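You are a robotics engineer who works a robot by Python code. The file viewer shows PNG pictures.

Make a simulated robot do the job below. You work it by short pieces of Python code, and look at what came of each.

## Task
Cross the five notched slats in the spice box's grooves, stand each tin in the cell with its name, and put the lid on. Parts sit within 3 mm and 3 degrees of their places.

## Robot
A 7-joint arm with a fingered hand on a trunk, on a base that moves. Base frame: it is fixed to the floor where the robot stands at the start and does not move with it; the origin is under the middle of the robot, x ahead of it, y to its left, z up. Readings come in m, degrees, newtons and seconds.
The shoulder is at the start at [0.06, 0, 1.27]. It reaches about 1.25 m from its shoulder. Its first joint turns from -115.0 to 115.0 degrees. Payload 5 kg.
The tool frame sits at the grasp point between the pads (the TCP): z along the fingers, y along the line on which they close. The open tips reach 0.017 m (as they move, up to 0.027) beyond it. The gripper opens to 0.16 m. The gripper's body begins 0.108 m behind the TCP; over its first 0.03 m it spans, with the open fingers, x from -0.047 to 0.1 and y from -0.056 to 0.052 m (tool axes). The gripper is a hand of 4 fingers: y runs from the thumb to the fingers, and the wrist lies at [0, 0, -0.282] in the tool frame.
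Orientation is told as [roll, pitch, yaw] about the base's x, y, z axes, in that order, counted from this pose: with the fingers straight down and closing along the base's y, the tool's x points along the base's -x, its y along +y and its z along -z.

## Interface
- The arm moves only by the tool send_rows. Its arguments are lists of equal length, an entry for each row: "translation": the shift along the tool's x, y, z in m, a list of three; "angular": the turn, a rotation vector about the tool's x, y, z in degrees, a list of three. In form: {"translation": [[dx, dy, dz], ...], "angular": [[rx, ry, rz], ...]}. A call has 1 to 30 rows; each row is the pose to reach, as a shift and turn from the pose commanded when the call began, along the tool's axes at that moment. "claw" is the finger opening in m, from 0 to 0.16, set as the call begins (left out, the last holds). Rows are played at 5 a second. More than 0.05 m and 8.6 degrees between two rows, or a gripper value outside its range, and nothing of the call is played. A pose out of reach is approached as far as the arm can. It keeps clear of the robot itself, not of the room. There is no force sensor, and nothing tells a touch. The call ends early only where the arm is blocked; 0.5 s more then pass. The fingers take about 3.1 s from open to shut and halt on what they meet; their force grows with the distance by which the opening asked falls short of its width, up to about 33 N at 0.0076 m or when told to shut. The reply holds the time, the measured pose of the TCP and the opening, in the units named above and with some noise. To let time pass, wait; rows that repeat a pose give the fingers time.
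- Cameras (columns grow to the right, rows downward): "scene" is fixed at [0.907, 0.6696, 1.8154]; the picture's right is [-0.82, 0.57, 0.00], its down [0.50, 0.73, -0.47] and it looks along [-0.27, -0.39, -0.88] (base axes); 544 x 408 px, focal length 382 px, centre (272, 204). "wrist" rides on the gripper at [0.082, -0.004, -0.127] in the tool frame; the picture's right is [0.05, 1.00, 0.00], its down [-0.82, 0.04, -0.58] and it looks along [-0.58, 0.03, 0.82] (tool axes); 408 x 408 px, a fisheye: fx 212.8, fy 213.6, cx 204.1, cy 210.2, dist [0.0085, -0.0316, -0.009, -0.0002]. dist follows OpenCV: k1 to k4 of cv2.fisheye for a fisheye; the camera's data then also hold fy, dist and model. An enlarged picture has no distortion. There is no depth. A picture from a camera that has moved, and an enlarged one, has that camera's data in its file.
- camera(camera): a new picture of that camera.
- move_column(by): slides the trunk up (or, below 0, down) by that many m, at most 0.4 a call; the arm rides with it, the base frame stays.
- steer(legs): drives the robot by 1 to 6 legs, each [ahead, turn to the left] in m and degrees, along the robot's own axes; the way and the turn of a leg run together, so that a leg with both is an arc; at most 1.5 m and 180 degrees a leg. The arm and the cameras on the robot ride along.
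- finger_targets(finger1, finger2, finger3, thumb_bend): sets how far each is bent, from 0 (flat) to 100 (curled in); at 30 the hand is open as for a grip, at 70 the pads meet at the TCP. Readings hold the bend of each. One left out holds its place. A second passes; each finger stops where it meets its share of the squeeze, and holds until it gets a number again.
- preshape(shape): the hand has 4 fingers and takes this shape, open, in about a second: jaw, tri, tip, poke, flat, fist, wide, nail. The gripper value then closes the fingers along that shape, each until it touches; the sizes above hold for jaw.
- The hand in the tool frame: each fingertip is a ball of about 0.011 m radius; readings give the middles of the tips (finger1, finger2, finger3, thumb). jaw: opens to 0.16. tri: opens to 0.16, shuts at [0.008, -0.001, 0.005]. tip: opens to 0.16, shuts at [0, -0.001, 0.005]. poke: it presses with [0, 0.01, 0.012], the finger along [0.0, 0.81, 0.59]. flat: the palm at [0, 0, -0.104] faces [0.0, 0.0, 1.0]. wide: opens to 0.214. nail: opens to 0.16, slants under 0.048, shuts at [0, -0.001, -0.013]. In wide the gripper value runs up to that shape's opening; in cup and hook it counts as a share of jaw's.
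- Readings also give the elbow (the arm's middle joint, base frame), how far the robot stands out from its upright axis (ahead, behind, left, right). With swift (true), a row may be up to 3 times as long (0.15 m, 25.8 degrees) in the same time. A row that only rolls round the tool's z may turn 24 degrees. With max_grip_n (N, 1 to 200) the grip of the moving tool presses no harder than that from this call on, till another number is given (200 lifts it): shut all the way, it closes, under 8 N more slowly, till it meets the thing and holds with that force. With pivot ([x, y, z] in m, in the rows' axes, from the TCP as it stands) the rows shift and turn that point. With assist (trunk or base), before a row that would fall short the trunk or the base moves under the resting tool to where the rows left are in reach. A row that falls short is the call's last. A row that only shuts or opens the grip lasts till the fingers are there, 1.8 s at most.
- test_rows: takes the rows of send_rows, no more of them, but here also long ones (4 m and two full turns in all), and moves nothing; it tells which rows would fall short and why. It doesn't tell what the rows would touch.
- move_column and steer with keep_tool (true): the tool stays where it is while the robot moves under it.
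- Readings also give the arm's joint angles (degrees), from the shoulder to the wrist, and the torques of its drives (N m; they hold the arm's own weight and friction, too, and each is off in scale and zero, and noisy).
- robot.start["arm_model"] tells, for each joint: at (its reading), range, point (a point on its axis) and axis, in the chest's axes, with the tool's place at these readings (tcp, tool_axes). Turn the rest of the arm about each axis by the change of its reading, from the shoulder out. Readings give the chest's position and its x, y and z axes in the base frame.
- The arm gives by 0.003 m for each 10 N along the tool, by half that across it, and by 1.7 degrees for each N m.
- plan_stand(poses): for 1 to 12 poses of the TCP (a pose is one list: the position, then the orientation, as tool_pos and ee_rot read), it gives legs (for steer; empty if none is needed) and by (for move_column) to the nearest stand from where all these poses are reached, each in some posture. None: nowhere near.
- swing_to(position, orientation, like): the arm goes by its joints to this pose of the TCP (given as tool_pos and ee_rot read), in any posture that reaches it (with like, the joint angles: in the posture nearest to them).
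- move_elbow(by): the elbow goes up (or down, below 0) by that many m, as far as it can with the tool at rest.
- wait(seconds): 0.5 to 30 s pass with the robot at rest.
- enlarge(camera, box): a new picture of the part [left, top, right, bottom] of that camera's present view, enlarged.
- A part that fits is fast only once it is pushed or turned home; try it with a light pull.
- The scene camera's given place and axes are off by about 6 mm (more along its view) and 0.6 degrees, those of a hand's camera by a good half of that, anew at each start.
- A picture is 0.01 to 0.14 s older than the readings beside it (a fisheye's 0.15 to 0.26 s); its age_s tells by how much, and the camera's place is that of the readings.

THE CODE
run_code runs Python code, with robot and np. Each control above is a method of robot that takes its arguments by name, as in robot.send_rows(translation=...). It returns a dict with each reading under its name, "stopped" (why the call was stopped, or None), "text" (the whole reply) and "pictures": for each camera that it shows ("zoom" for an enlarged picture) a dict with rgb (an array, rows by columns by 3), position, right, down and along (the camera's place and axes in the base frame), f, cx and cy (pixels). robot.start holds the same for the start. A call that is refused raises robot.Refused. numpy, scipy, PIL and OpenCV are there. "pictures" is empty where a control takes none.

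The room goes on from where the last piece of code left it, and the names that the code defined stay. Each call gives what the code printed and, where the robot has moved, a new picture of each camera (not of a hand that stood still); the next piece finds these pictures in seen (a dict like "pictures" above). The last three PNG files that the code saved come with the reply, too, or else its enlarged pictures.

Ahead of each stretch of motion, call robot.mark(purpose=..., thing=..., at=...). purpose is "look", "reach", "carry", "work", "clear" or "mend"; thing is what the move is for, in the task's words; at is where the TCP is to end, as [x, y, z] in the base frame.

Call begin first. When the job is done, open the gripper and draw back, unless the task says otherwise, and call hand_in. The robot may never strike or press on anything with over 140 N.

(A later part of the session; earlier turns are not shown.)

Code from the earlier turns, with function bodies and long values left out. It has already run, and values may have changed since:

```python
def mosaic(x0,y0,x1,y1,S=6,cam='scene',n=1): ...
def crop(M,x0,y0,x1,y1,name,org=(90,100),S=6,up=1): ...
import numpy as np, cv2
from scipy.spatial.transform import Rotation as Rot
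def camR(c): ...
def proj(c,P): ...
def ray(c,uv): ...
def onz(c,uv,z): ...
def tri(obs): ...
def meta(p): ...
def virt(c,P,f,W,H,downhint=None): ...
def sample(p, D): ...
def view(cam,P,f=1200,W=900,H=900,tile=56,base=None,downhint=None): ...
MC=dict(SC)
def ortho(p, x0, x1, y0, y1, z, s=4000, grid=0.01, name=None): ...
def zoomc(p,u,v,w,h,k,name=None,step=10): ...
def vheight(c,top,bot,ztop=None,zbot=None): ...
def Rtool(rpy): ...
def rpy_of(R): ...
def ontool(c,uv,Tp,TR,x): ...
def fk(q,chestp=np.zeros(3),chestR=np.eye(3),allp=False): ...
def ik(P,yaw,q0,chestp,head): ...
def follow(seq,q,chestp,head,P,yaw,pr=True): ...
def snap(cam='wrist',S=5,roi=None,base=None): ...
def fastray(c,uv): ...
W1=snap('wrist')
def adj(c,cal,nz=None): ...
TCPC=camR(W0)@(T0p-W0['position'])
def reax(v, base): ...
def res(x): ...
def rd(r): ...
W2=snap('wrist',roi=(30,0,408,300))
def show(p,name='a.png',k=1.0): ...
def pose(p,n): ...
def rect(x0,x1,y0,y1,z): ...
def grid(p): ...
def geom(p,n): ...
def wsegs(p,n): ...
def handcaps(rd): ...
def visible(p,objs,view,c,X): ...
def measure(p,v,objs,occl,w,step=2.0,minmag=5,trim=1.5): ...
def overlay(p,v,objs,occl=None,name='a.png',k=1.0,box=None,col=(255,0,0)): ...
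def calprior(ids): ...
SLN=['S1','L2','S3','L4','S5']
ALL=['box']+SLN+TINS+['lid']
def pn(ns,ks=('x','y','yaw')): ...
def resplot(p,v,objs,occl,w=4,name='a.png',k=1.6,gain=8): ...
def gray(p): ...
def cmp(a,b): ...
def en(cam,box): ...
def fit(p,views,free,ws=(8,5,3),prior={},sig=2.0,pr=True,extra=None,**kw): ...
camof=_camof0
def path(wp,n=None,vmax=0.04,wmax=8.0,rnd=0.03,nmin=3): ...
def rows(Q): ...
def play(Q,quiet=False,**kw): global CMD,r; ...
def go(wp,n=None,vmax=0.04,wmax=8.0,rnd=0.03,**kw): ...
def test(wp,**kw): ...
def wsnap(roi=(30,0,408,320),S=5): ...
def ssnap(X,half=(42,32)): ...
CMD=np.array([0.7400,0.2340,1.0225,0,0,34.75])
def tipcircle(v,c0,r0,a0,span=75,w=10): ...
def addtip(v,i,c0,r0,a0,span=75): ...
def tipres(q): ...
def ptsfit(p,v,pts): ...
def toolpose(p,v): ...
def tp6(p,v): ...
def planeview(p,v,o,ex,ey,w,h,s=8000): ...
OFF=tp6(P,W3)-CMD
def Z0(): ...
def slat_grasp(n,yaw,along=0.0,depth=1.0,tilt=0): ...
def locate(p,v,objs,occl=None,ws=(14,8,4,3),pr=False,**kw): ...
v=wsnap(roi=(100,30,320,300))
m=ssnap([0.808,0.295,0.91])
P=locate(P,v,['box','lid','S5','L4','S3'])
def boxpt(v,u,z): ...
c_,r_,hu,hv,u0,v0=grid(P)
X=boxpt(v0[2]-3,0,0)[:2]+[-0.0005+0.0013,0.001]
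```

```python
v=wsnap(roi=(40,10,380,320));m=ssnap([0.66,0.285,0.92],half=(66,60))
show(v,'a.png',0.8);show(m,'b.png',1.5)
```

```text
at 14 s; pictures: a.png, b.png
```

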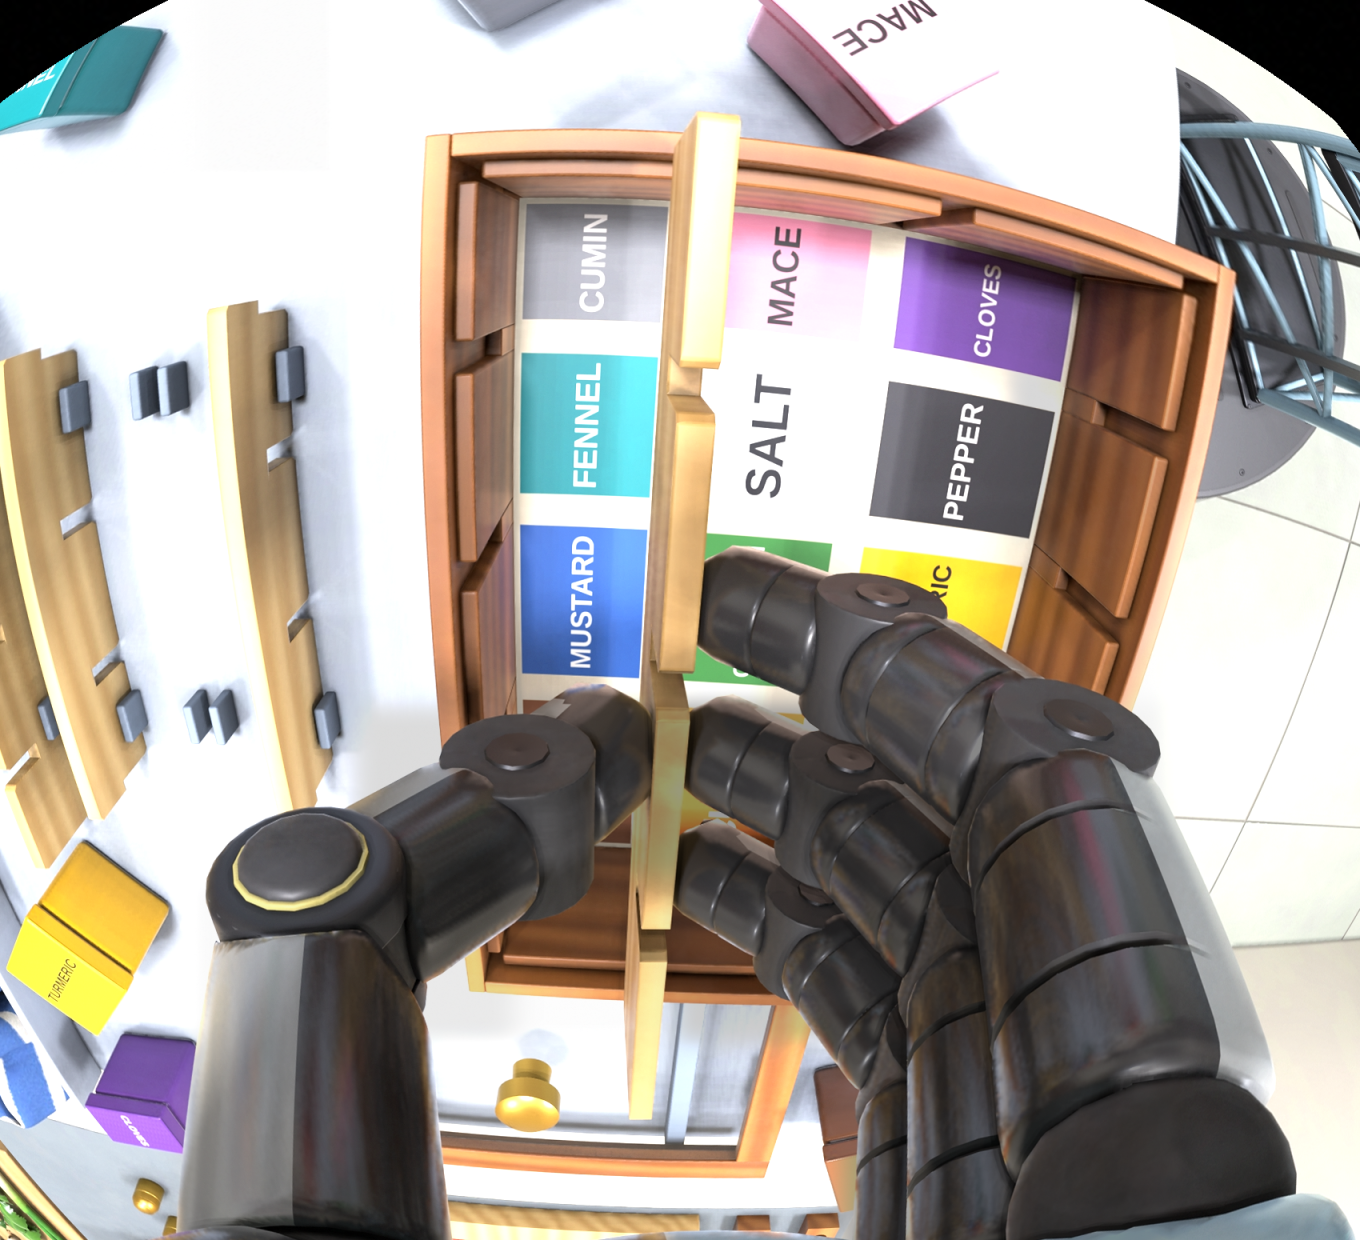

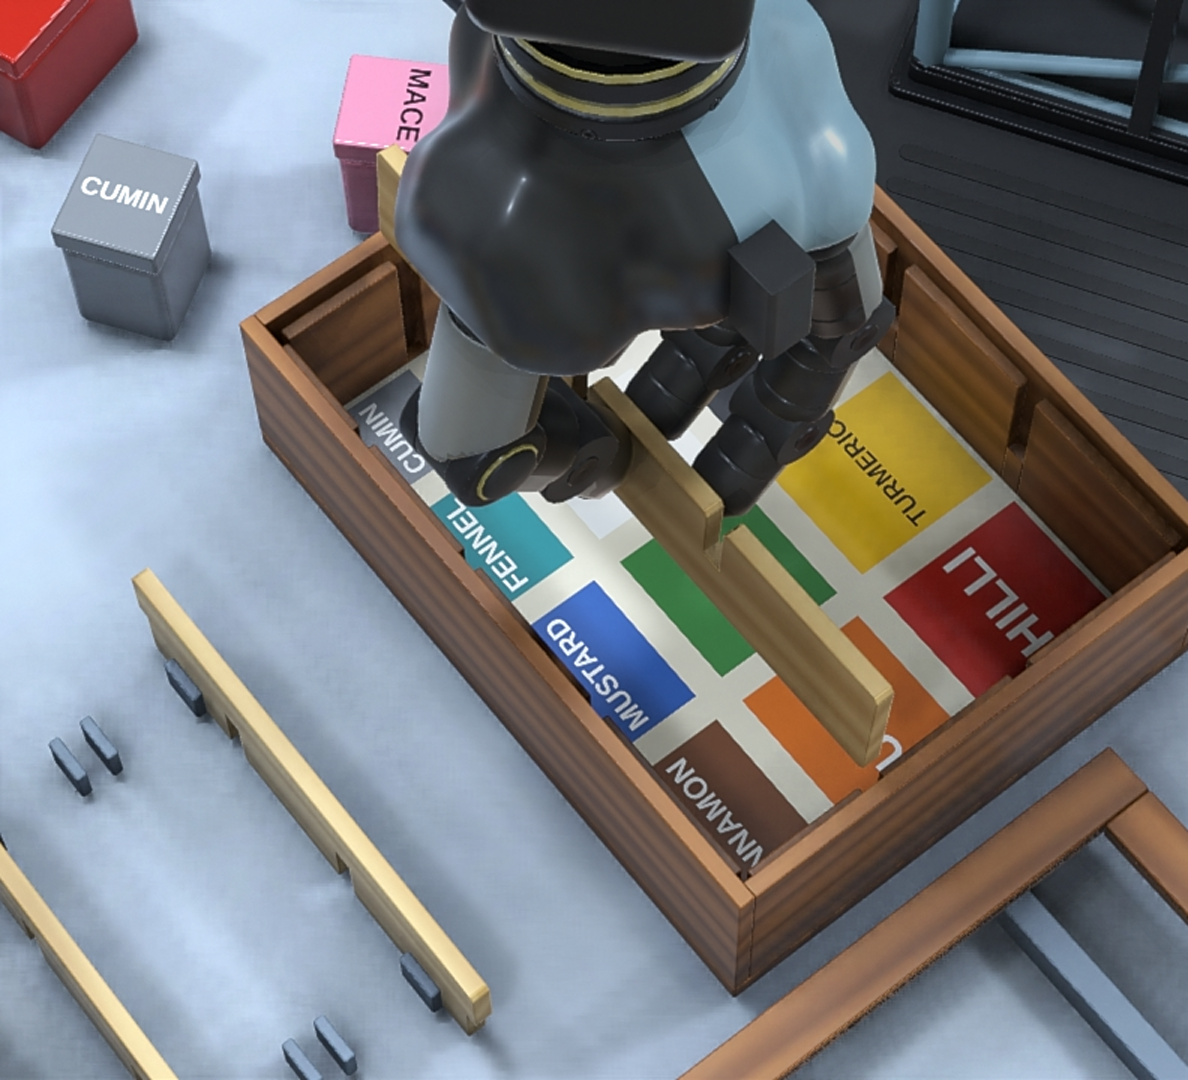

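```python
K6=('x','y','z','yaw','rx','ry')
def setpose(p,n,o,R):
    q=dict(p);yaw,rx,ry=0,0,0
    # R = Rz(yaw) Ry(ry) Rx(rx)
    rx,ry,yaw=Rot.from_matrix(R).as_euler('xyz',degrees=True)
    q.update({n+'.x':o[0],n+'.y':o[1],n+'.z':o[2]-p['z0'],n+'.yaw':yaw,n+'.rx':rx,n+'.ry':ry});return q
def intool(p,n,v):
    Tp,TR=toolpose(p,v);o,R=pose(p,n);return TR.T@(o-Tp*1000),TR.T@R
def fromtool(p,n,v,rel):
    Tp,TR=toolpose(p,v);return setpose(p,n,Tp*1000+TR@rel[0],TR@rel[1])
def inbox(p,n):
    ob,Rb=pose(p,'box');o,R=pose(p,n);return Rb.T@(o-ob),Rot.from_matrix(Rb.T@R).as_euler('xyz',degrees=True)
rel=intool(P,'L2',W5)
P=locate(P,v,['box','lid','S3','turmeric','cloves'],occl=[n for n in ALL if n!='L2']);print((tp6(P,v)-CMD).round(4))
Q=fromtool(P,'L2',v,rel);Q['L2.ry']=-5;Q['L2.x']+=3.3
Q=fit(Q,[(v,['L2'],ALL),(m,['L2'],ALL)],pn(['L2'],K6),ws=(12,8,5,3));print(fit.parts)
Q=locate(Q,v,['box','lid','S3','turmeric','cloves'],ws=(4,3))
Q=fit(Q,[(v,['L2'],ALL),(m,['L2'],ALL)],pn(['L2'],K6),ws=(4,3));print(fit.parts,inbox(Q,'L2'))
Q2=fit(Q,[(v,['L2'],ALL)],pn(['L2'],K6),ws=(4,3));print(fit.parts,inbox(Q2,'L2'))
Q3=fit(Q,[(v,['S1'],ALL),(m,['S1'],ALL)],pn(['S1'],('x','y','yaw','ry')),ws=(10,6,4,3))
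Q3=fit(Q,[(m,['box'],ALL)],pn(['box']),ws=(4,3))
overlay(Q,v,ALL,name='a.png',k=1,box=(500,50,1300,1500));overlay(Q,m,ALL,name='b.png',k=1.6);
```

```text
W6 noise [0.04, -0.06, 0.03, -0.54, -2.07, -0.01] [('box', 1292, 0.34), ('lid', 75, 0.47), ('S3', 200, 0.26), ('turmeric', 160, 0.26), ('cloves', 19, 0.42)]
[-0.0002 -0.0025 -0.0004 -0.0274 -0.0778  0.1478]
L2.x=650.19(0.06) L2.y=282.37(0.14) L2.z=81.57(0.30) L2.yaw=4.10(0.03) L2.rx=0.35(0.19) L2.ry=-3.47(0.11)
[('W6', 'L2', 274, 0.26), ('M6', 'L2', 151, 0.18)]
W6 noise [0.04, -0.06, 0.03, -0.54, -2.07, -0.01] [('box', 1240, 0.32), ('lid', 75, 0.48), ('S3', 200, 0.26), ('turmeric', 160, 0.25), ('cloves', 19, 0.42)]
L2.x=650.18(0.06) L2.y=282.36(0.14) L2.z=81.57(0.31) L2.yaw=4.10(0.03) L2.rx=0.36(0.19) L2.ry=-3.47(0.11)
[('W6', 'L2', 274, 0.26), ('M6', 'L2', 151, 0.18)] (array([37.8796052 , -1.36125803, 81.5667633 ]), array([ 0.35546039, -3.47448901, -0.02390131]))
L2.x=650.19(0.07) L2.y=282.30(0.16) L2.z=81.32(0.53) L2.yaw=4.10(0.03) L2.rx=0.24(0.26) L2.ry=-3.48(0.12)
[('W6', 'L2', 268, 0.26)] (array([37.88479115, -1.42214222, 81.32112587]), array([ 0.23832192, -3.48293807, -0.01933455]))
S1.x=766.92(0.07) S1.y=292.18(0.08) S1.yaw=4.04(0.05) S1.ry=-0.05(0.14)
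box.x=612.28(0.05) box.y=281.01(0.05) box.yaw=4.10(0.03)
at 14 s; pictures: a.png, b.png
```

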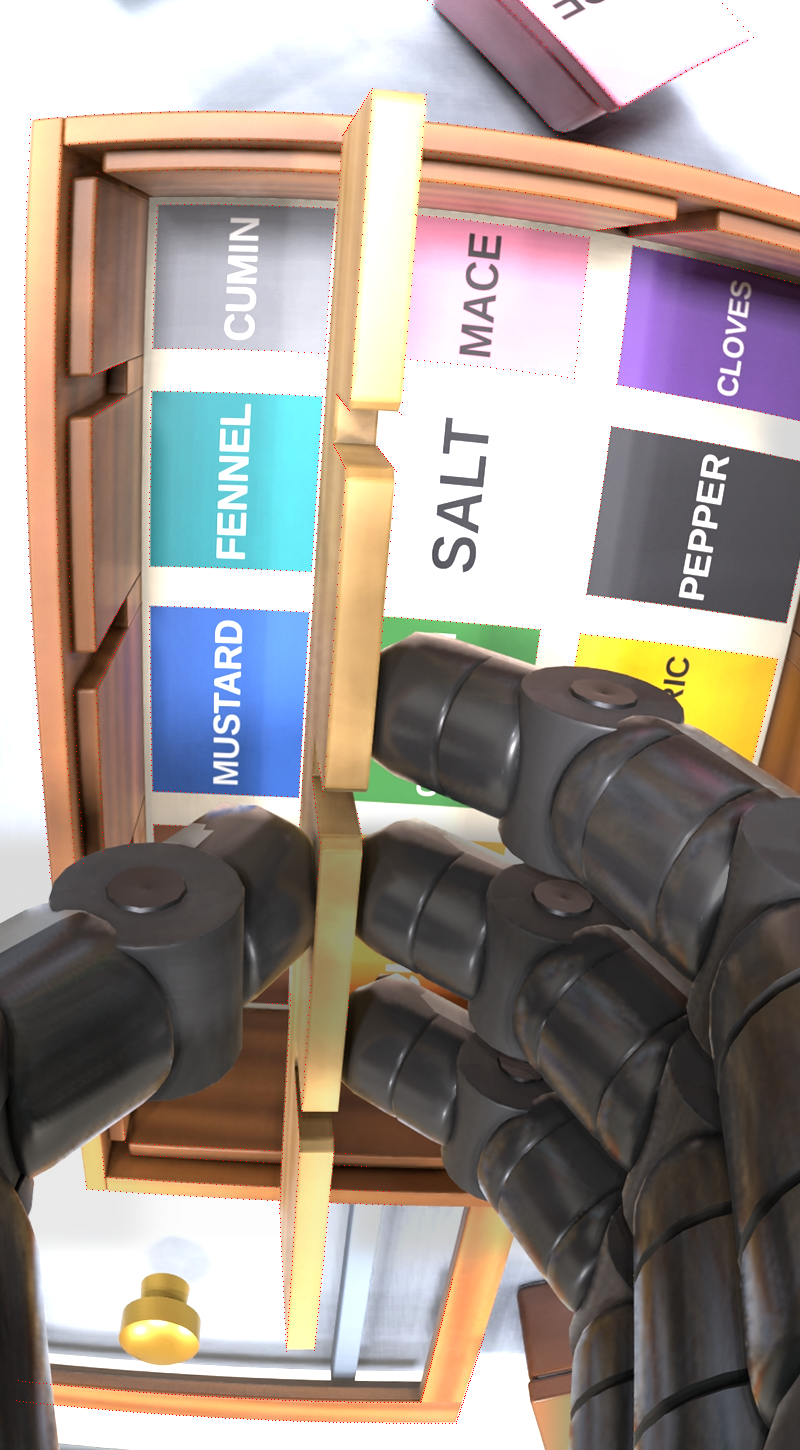

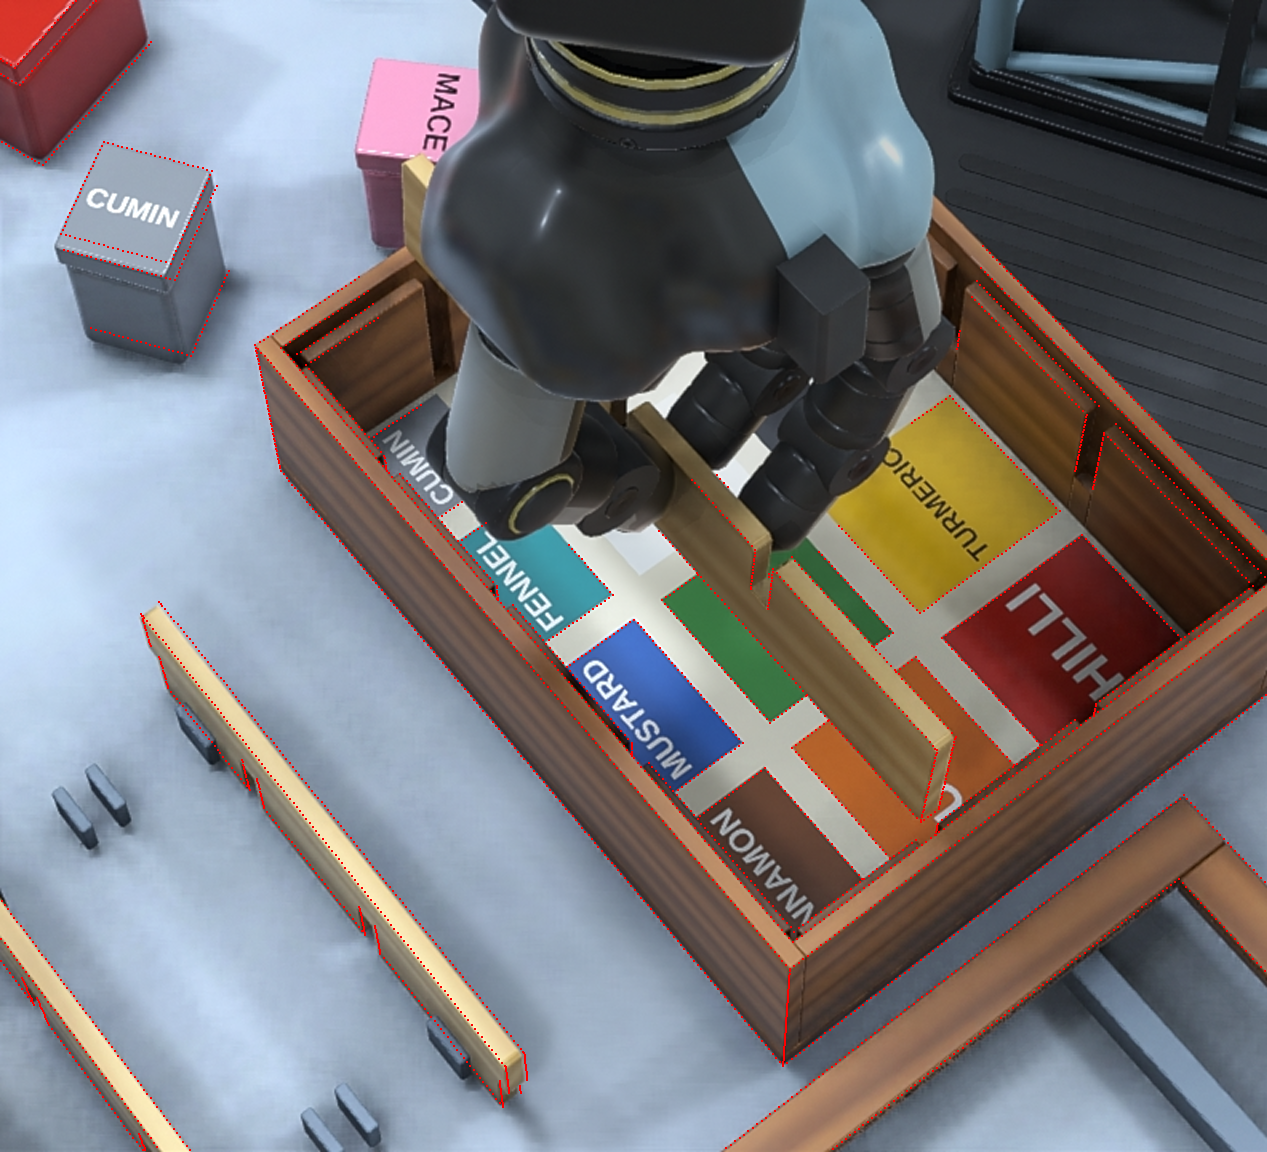

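```python
def aim(p,n,v,pos,yaw=0.0,rx=0.0,ry=0.0):
    """command that puts part n at pos (box frame, mm), upright, turned by yaw"""
    ob,Rb=pose(p,'box');ot=ob+Rb@np.array(pos,float);Rt=Rb@Rot.from_euler('xyz',[rx,ry,yaw],degrees=True).as_matrix()
    o,R=pose(p,n);Tp,TR=toolpose(p,v);D=Rt@R.T;Tn=ot/1000+D@(Tp-o/1000)
    c=v['cmd'];e=rpy_of(D@Rtool(c[3:]));e[2]=c[5]+(e[2]-c[5]+180)%360-180
    return np.r_[c[:3]+Tn-Tp,e]
P=Q;P.update({'S1.x':766.9,'S1.y':292.18})
A=aim(P,'L2',v,[v0[2]-3,0,77]);print(A.round(4))
go([A],n=4)
```

```text
[ 0.649   0.2862  0.9785  3.5823  0.3792 94.0426]
rows 4 t 14.9 stopped None cmd [0.649, 0.2862, 0.9785, 3.5823, 0.3792, 94.0426] err [-1.1, -1.3, -0.5, 0.1, 0.1, 0.3] gap 0.0018
  tips [[0.0302, 0.0104, 0.006], [0.0005, 0.0106, 0.0063], [-0.0303, 0.0103, 0.006], [0.0, -0.0127, 0.0036]] bend [70.0, 70.0, 70.0, 69.0] 
  q [46.8, 25.6, 42.5, 121.7, -22.8, 44.7, -139.0] tau [0.24, -26.05, 5.61, -11.36, 0.2, 0.01, -0.09] trunk [-0.495, 0.495]
at 15 s; pictures: scene, wrist
```

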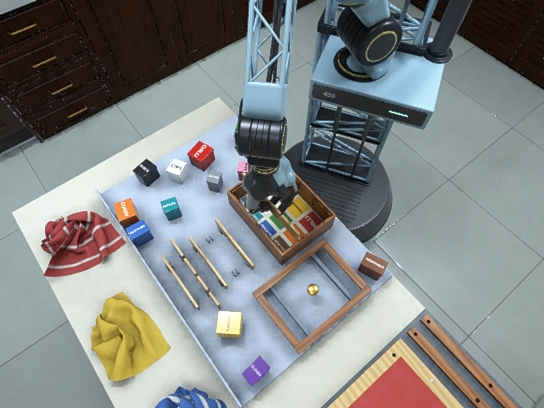

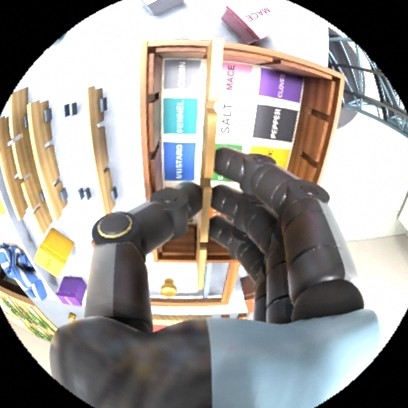

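```python
REF=['box','lid']
def held(n,prev,roi=(140,20,350,300),scene=None,ws=(8,5,3),refs=None,rel=None,show_=True):
    global P,v,m
    rel=rel or intool(P,n,prev)
    v=wsnap(roi=roi)
    for i in range(6):P[v['id']+'.n%d'%i]=0.
    P=fromtool(P,n,v,rel)
    P=locate(P,v,refs or REF);P=fromtool(P,n,v,rel)
    vs=[(v,[n],ALL)]
    if scene:
        m=ssnap((pose(P,n)[0]+[0,0,20])/1000,half=scene);vs.append((m,[n],ALL))
    P=fit(P,vs,pn([n],K6),ws=ws);a,b=inbox(P,n)
    print(fit.parts,'\nin box',a.round(2),b.round(2),'off',((tp6(P,v)-v['cmd'])*[1000,1000,1000,1,1,1]).round(2))
    a,b=intool(P,n,v);print('in tool',a.round(2),Rot.from_matrix(b@np.diag([1,-1,-1])).as_euler('xyz',degrees=True).round(2))
    if show_:
        overlay(P,v,ALL,name='a.png',k=0.8)
        if scene:overlay(P,m,ALL,name='b.png',k=1.6)
    return v
v=held('L2',W6)
```

```text
W7 noise [-0.05, -0.03, -0.04, 1.65, -2.25, 0.53] [('box', 1238, 0.34), ('lid', 28, 0.36)]
L2.x=647.81(0.06) L2.y=283.58(0.17) L2.z=76.03(0.53) L2.yaw=4.53(0.03) L2.rx=-0.57(0.29) L2.ry=0.42(0.11)
[('W7', 'L2', 282, 0.28)] 
in box [3.560e+01 3.000e-02 7.603e+01] [-0.57  0.42  0.41] off [-0.24 -2.19 -1.3   0.11  0.03  0.2 ]
in tool [ 0.07 -1.61 40.42] [ -0.19   3.28 -90.29]
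at 15 s; pictures: a.png
```

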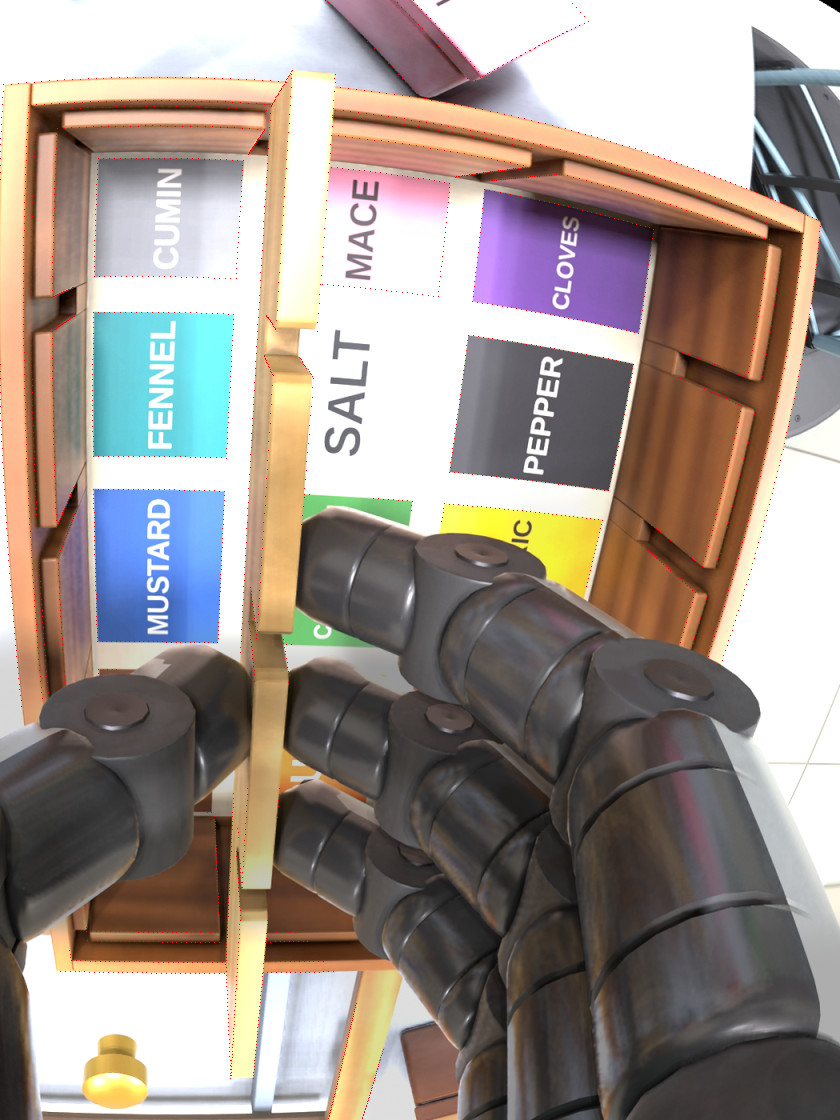

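```python
def wcrop(v,x0,y0,x1,y1,k=4):
    ox=204.1*5-v['cx'];oy=210.2*5-v['cy'];a=v['rgb'][int(round(y0*5-oy)):int(round(y1*5-oy)),int(round(x0*5-ox)):int(round(x1*5-ox))]
    a=cv2.resize(a,None,fx=k,fy=k,interpolation=cv2.INTER_CUBIC);a[::8,::40]=(255,0,0);return a
show(np.vstack([np.hstack([wcrop(w,200,34,232,58) for w in (W6,W7)]),np.hstack([wcrop(w,186,270,218,294) for w in (W6,W7)])]),'a.png')
m=ssnap((pose(P,'L2')[0]+[0,0,10])/1000,half=(42,45))
Q=fit(P,[(v,['L2'],ALL),(m,['L2'],ALL)],pn(['L2'],K6),ws=(6,4,3));print(inbox(Q,'L2'),fit.parts)
resplot(Q,v,['L2'],ALL,name='b.png',k=1.0,gain=15)
```

```text
L2.x=647.83(0.07) L2.y=283.83(0.15) L2.z=77.15(0.36) L2.yaw=4.50(0.03) L2.rx=-0.07(0.23) L2.ry=0.46(0.11)
(array([35.64130026,  0.27105525, 77.15285936]), array([-0.06732098,  0.46153598,  0.38380925])) [('W7', 'L2', 284, 0.51), ('M7', 'L2', 147, 0.44)]
at 15 s; pictures: a.png, b.png
```

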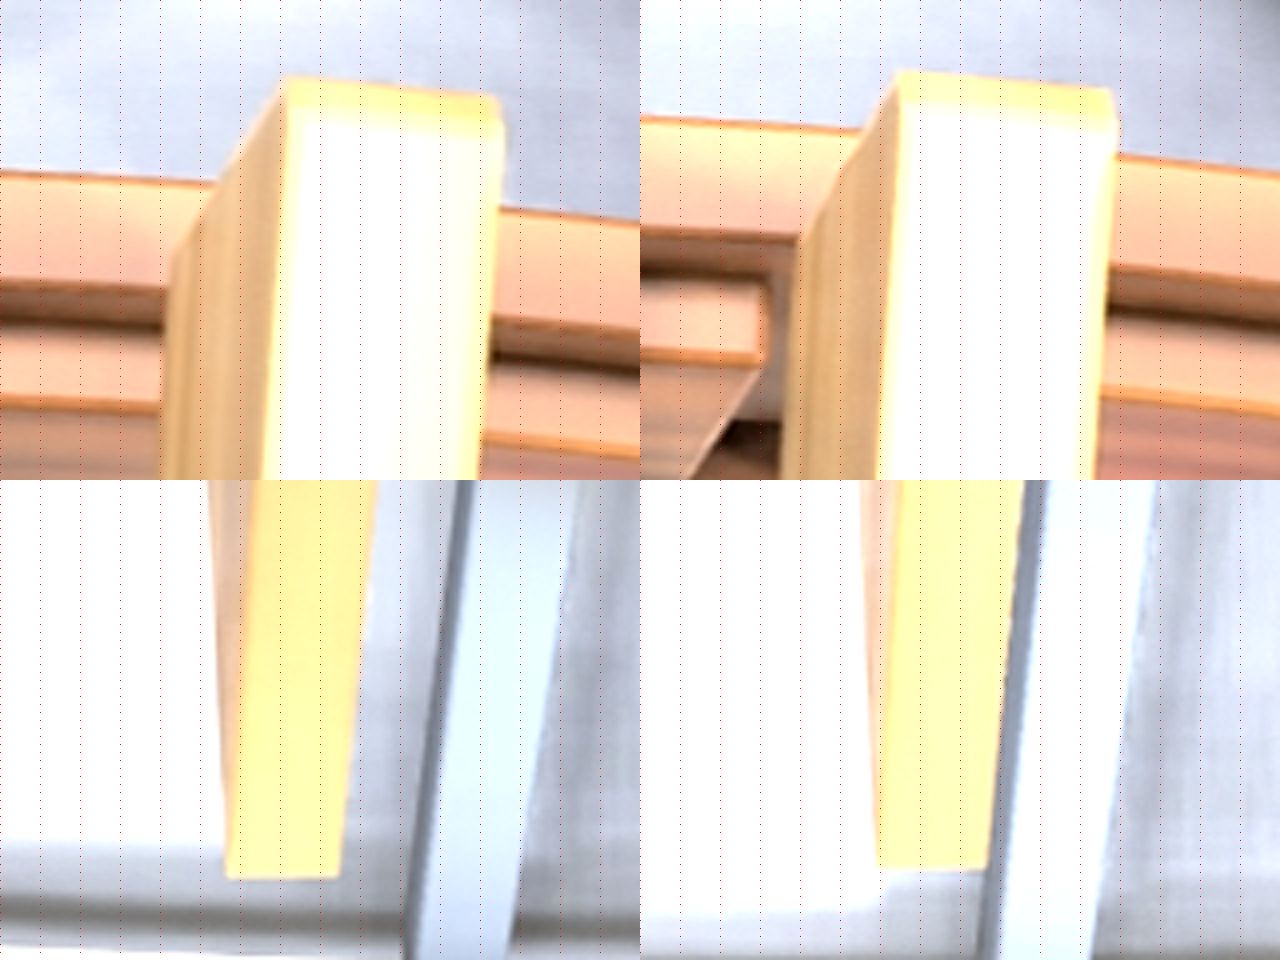

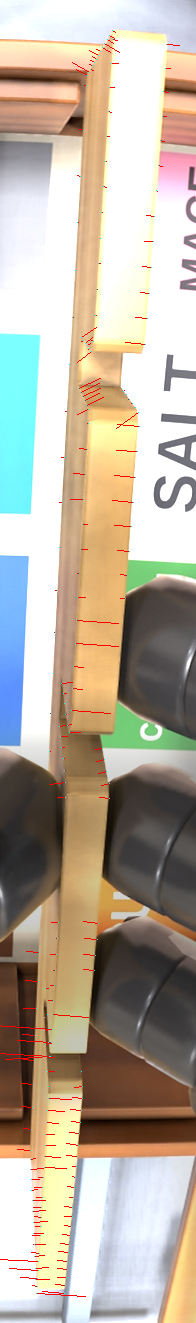

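```python
P=Q
A=aim(P,'L2',v,[v0[2]-3,0,68.5]);print(A.round(4))
go([A],n=4,quiet=True)
v=held('L2',W7,roi=(140,20,300,300),scene=(42,45))
```

```text
[ 0.6489  0.2859  0.9698  3.1213  0.3081 93.6558]
rows 4 t 16.1 stopped None cmd [0.6489, 0.2859, 0.9698, 3.1213, 0.3081, 93.6558] err [-0.6, 0.1, -1.4, -0.1, -0.0, 0.2] gap 0.002
W8 noise [0.47, 0.0, 0.02, 0.63, -1.46, -0.66] [('box', 744, 1.12), ('lid', 15, 0.22)]
L2.x=646.98(0.07) L2.y=282.85(0.15) L2.z=65.12(0.38) L2.yaw=4.03(0.03) L2.rx=-0.61(0.21) L2.ry=-0.25(0.12)
[('W8', 'L2', 242, 0.44), ('M8', 'L2', 130, 0.28)] 
in box [34.72 -0.65 65.12] [-0.61 -0.25 -0.09] off [-1.31 -2.71 -1.64 -0.13 -0.52  0.23]
in tool [ 0.43 -1.61 42.33] [ -0.82   3.24 -90.14]
at 16 s; pictures: scene, wrist, a.png, b.png
```

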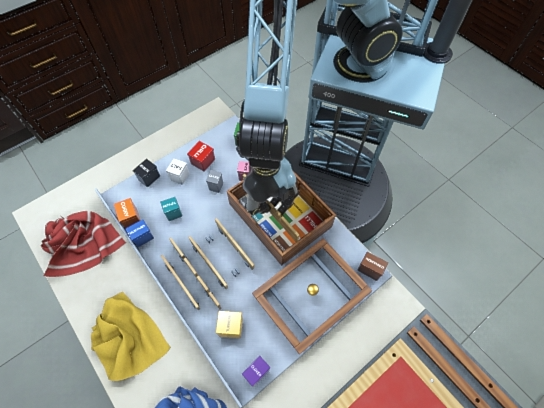

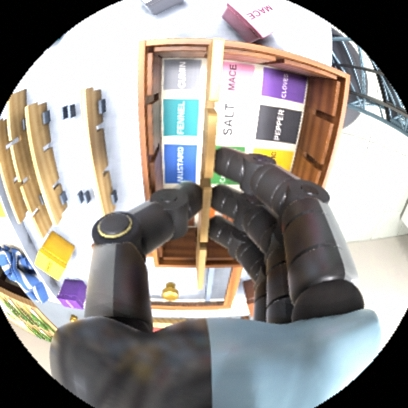

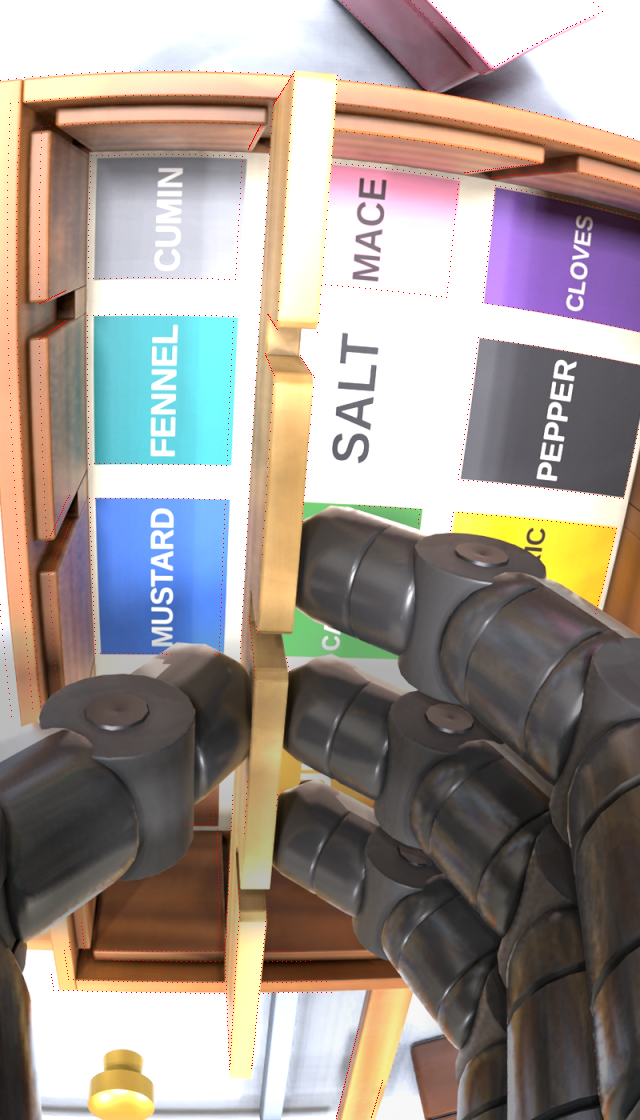

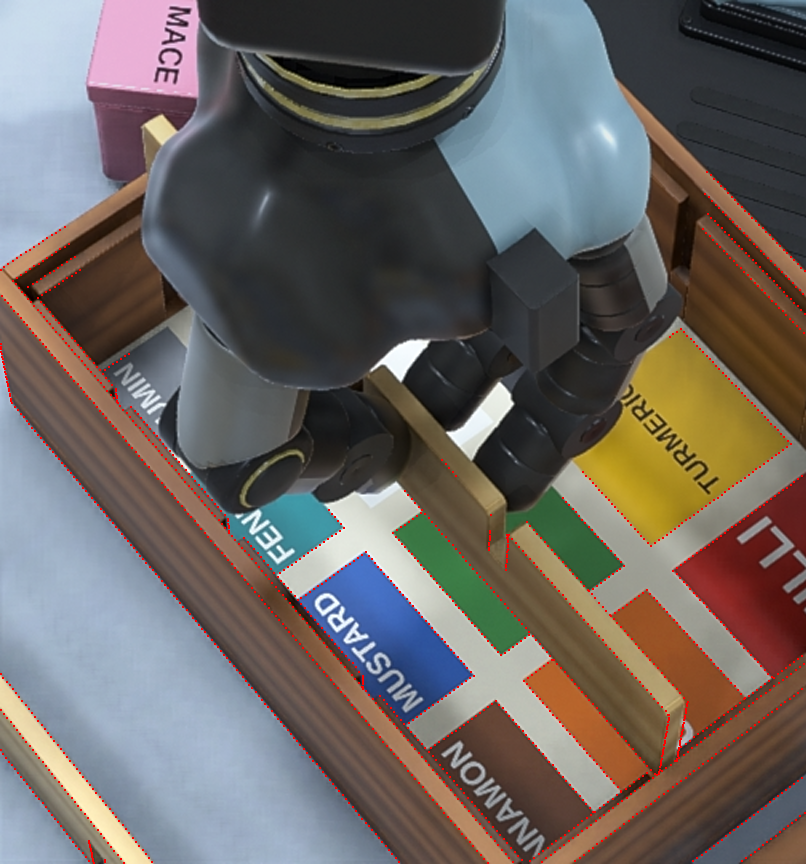

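```python
def nzfor(v,T6):
    Tp,TR=toolpose({},v);Q_=Rtool(T6[3:])@TR.T
    b=meta(v);tcp=np.array(b['position'])+camR(b).T@TCPC
    Tp2=tcp+Q_@(Tp-tcp);return np.r_[np.degrees(Rot.from_matrix(Q_).as_rotvec()),(T6[:3]-Tp2)*1000]
def score(p,v,objs,occl):
    m_=measure(p,v,objs,occl,3);c=camof(p,v);s=0
    for n,e in m_.items():
        S=wsegs(p,n);X=S[e['si'],0]+(S[e['si'],1]-S[e['si'],0])*e['tt'][:,None];d=((proj(c,X)-e['uv'])*e['nr']).sum(1);s+=(e['w']*np.exp(-0.5*(d/0.7)**2)).sum()
    return s
def locate(p,v,objs,occl=None,ws=(10,6,4,3),off=None,**kw):
    global OFF
    occl=occl or ALL;ks=[v['id']+'.n%d'%i for i in range(6)];pri={k:(0,s) for k,s in zip(ks,[.12,.12,.12,2,2,2])}
    n1=nzfor(v,v['cmd']+(OFF if off is None else off));best=None;rs=np.random.RandomState(0)
    for n0 in [n1,np.zeros(6),n1/2]+[n1+rs.randn(6)*[.05,.05,.05,1,1,1] for _ in range(3)]:
        q=dict(p);q.update(zip(ks,n0))
        try:q=fit(q,[(v,objs,occl)],ks,ws=ws,prior=pri,pr=False,step=3,**kw)
        except Exception as e:continue
        s=score(q,v,objs,occl)
        if best is None or s>best[0]:best=(s,q,fit.parts,fit.sd)
    q=best[1];OFF=tp6(q,v)-v['cmd']
    print(v['id'],'noise',[round(q[k],2) for k in ks],'sd',[round(best[3][k],2) for k in ks],[x[1:] for x in best[2]],'off',(OFF*[1e3,1e3,1e3,1,1,1]).round(2));return q
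def fitpart(p,n,views,ks=K6,ws=(8,5,3),prior=None,tries=4,jit=(0.7,0.7,0.7,0.3,0.3,0.7),occl=None):
    best=None;rs=np.random.RandomState(1);occl=occl or ALL;fr=pn([n],ks);J_=dict(zip(K6,jit))
    for t in range(tries):
        q=dict(p)
        for k in ks:q[n+'.'+k]=q.get(n+'.'+k,0)+(rs.randn()*J_.get(k,0) if t else 0)
        q=fit(q,[(w,[n],occl) for w in views],fr,ws=ws,prior=prior or {},pr=False);s=sum(score(q,w,[n],occl) for w in views)
        if best is None or s>best[0]:best=(s,q,fit.parts,fit.sd)
    q=best[1];print(n,' '.join('%s=%.2f(%.2f)'%(k,q[n+'.'+k],best[3][n+'.'+k]) for k in ks),[(x[0],)+x[2:] for x in best[2]]);return q
def report(n,v):
    a,b=inbox(P,n);print('in box',a.round(2).tolist(),b.round(2).tolist())
    a,b=intool(P,n,v);print('in tool',a.round(2).tolist(),Rot.from_matrix(b@np.diag([1,-1,-1])).as_euler('xyz',degrees=True).round(2).tolist())
def held(n,prev=None,roi=(140,20,330,300),scene=None,ws=(8,5,3),refs=None,rel=None,show_=True,again=False,jit=(0.7,0.7,0.7,0.3,0.3,0.7),tries=4):
    global P,v,m
    rel=rel or intool(P,n,prev)
    if not again:v=wsnap(roi=roi)
    P.update(zip([v['id']+'.n%d'%i for i in range(6)],nzfor(v,v['cmd']+OFF)));P=fromtool(P,n,v,rel)
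    P=locate(P,v,refs or REF);P=fromtool(P,n,v,rel);vs=[v]
    if scene:
        if not again:m=ssnap((pose(P,n)[0]+[0,0,20])/1000,half=scene)
        vs.append(m)
    P=fitpart(P,n,vs,ws=ws,jit=jit,tries=tries);report(n,v)
    if show_:
        overlay(P,v,ALL,name='a.png',k=0.8)
        if scene:overlay(P,m,ALL,name='b.png',k=1.6)
    return v
OFF=tp6(P,W7)-W7['cmd']
P=fromtool(P,'L2',W7,(np.array([0.07,-1.61,40.42]),Rot.from_euler('xyz',[-0.19,3.28,-90.29],degrees=True).as_matrix()@np.diag([1,-1,-1])))
v=held('L2',W7,scene=(42,45),again=True)
```

```text
W8 noise [-0.21, 0.08, -0.1, 2.15, -0.57, 0.66] sd [0.05, 0.06, 0.02, 0.08, 0.08, 0.1] [('box', 665, 0.38), ('lid', 22, 0.29)] off [ 0.21 -1.81 -0.33 -0.    0.15  0.11]
L2 x=648.49(0.07) y=284.05(0.17) z=69.57(0.37) yaw=3.83(0.03) rx=0.23(0.24) ry=0.01(0.11) [('W8', 284, 0.51), ('M8', 139, 0.37)]
in box [36.32, 0.44, 69.57] [0.23, 0.01, -0.29]
in tool [-0.34, -1.54, 39.19] [0.69, 3.11, -90.06]
at 16 s; pictures: a.png, b.png
```

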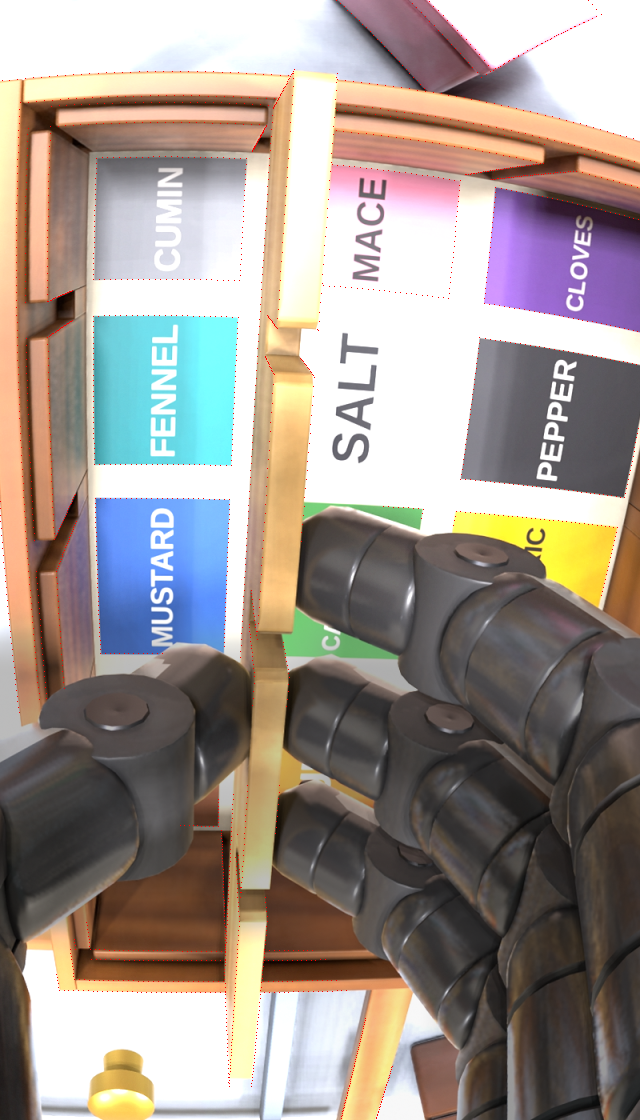

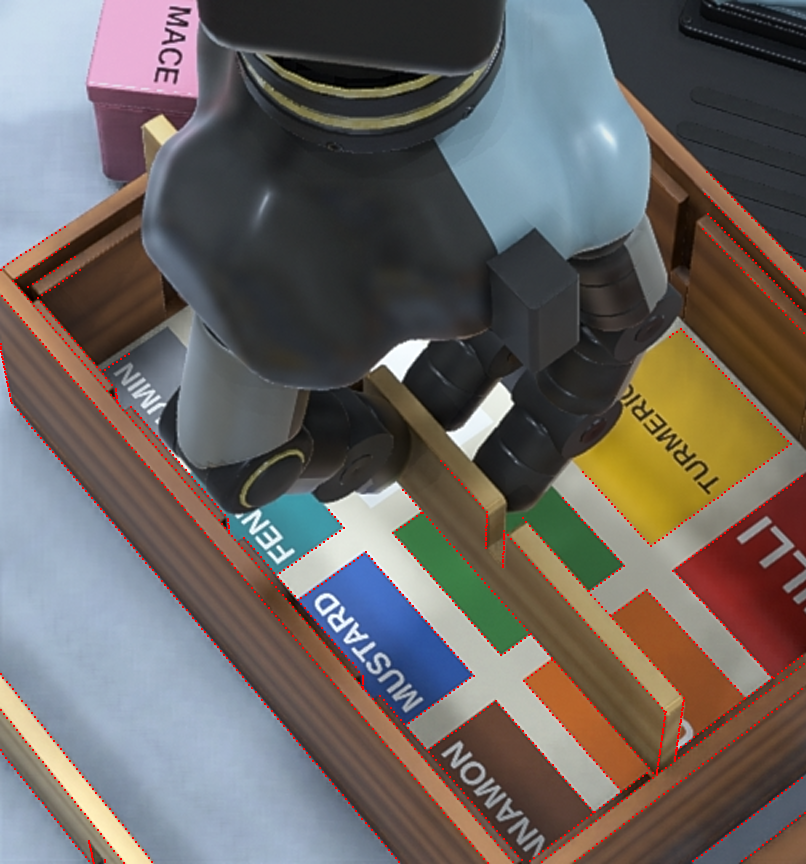

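```python
_geom0=geom
def geom(p,n):
    S,B=_geom0(p,n)
    if n[0] in 'LS' and n[1].isdigit():
        c,r,hu,hv,u0,v0=grid(p);h=p['hs'];t=p['ts']/2;g=p['nw']/2;E=[];bv=p.get('bv',0.35)
        S=np.array([s for s in S if not(abs(s[0][0]-s[1][0])>1 and s[0][2]>h-2)])
        l=p['ll']/2 if n[0]=='L' else p['ls']/2
        xs=[(-l,1),(l,-1)]
        if n[0]=='L':xs+=[x for j in range(1,4) for x in ((u0[j]-3-g,-1),(u0[j]-3+g,1))]
        for x,sg in xs:
            for k in range(3):E.append([[-t-0.5+0.2*k,x+sg*bv,h-bv],[t+0.1+0.2*k,x+sg*bv,h-bv]])
        S=np.concatenate([S,np.array(E)]);B=[(np.array(lo)+[0,.35,0],np.array(hi)-[0,.35,0]) for lo,hi in B]
    return S,B
Q=dict(P)
Q=fit(Q,[(w,['L2','L4','S1','S3','S5'],ALL) for w in ()] or [(w,['L4','S3','S5'],ALL) for w in (MC,W1,W2,W3,W4)],['ll','ls','ls2','nw','hs','ts'],ws=(3,3))
for w,ms in ((W6,M6),(W7,M7),(W8,M8)):
    rel=(np.array([0.07,-1.61,40.42]),Rot.from_euler('xyz',[-0.19,3.28,-90.2],degrees=True).as_matrix()@np.diag([1,-1,-1]))
    for vs in ([w],[w,ms]):
        q=fitpart(fromtool(P,'L2',w,rel),'L2',vs);a,b=intool(q,'L2',w);print('   box',[x.round(2).tolist() for x in inbox(q,'L2')],'tool',a.round(2),Rot.from_matrix(b@np.diag([1,-1,-1])).as_euler('xyz',degrees=True).round(2))
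show(np.vstack([np.hstack([wcrop(w,200,34,232,58,3) for w in (W6,W7,W8)]),np.hstack([wcrop(w,186,270,218,294,3) for w in (W6,W7,W8)])]),'a.png')
resplot(q,W8,['L2'],ALL,name='b.png',k=1.0,gain=15);resplot(q,M8,['L2'],ALL,name='c.png',k=4,gain=15)
```

```text
ll=224.34(0.10) ls=168.78(0.09) ls2=160.28(0.12) nw=7.21(0.07) hs=41.52(0.03) ts=6.11(0.03)
L2 x=650.21(0.07) y=282.25(0.15) z=80.69(0.33) yaw=4.12(0.02) rx=0.04(0.21) ry=-3.54(0.11) [('W6', 289, 0.34)]
   box [[37.9, -1.48, 80.69], [0.04, -3.54, -0.0]] tool [-4.000e-02 -1.640e+00  4.125e+01] [-2.000e-02  3.620e+00 -8.996e+01]
L2 x=650.18(0.06) y=282.36(0.13) z=81.51(0.28) yaw=4.10(0.02) rx=0.29(0.17) ry=-3.48(0.11) [('W6', 284, 0.3), ('M6', 164, 0.24)]
   box [[37.88, -1.36, 81.51], [0.29, -3.48, -0.02]] tool [-0.16 -1.62 40.43] [  0.23   3.56 -89.94]
L2 x=647.79(0.07) y=283.45(0.15) z=75.01(0.25) yaw=4.54(0.02) rx=-0.87(0.19) ry=0.34(0.11) [('W7', 307, 0.44)]
   box [[35.57, -0.11, 75.01], [-0.87, 0.34, 0.42]] tool [ 0.2  -1.64 41.44] [ -0.49   3.35 -90.31]
L2 x=647.85(0.06) y=283.78(0.14) z=77.47(0.21) yaw=4.51(0.02) rx=-0.19(0.18) ry=0.49(0.11) [('W7', 311, 0.53), ('M7', 161, 0.41)]
   box [[35.65, 0.22, 77.47], [-0.19, 0.49, 0.39]] tool [-0.11 -1.56 38.98] [  0.2    3.2  -90.28]
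L2 x=648.49(0.07) y=283.46(0.15) z=67.36(0.24) yaw=3.88(0.02) rx=-0.91(0.19) ry=-0.11(0.12) [('W8', 305, 0.4)]
   box [[36.27, -0.15, 67.36], [-0.91, -0.11, -0.24]] tool [ 0.23 -1.62 41.41] [ -0.46   3.23 -90.12]
L2 x=648.53(0.07) y=283.81(0.13) z=70.02(0.19) yaw=3.86(0.03) rx=-0.13(0.17) ry=0.03(0.11) [('W8', 313, 0.54), ('M8', 155, 0.39)]
   box [[36.33, 0.2, 70.02], [-0.13, 0.03, -0.26]] tool [-0.09 -1.54 38.74] [  0.32   3.09 -90.1 ]
at 16 s; pictures: a.png, b.png, c.png
```

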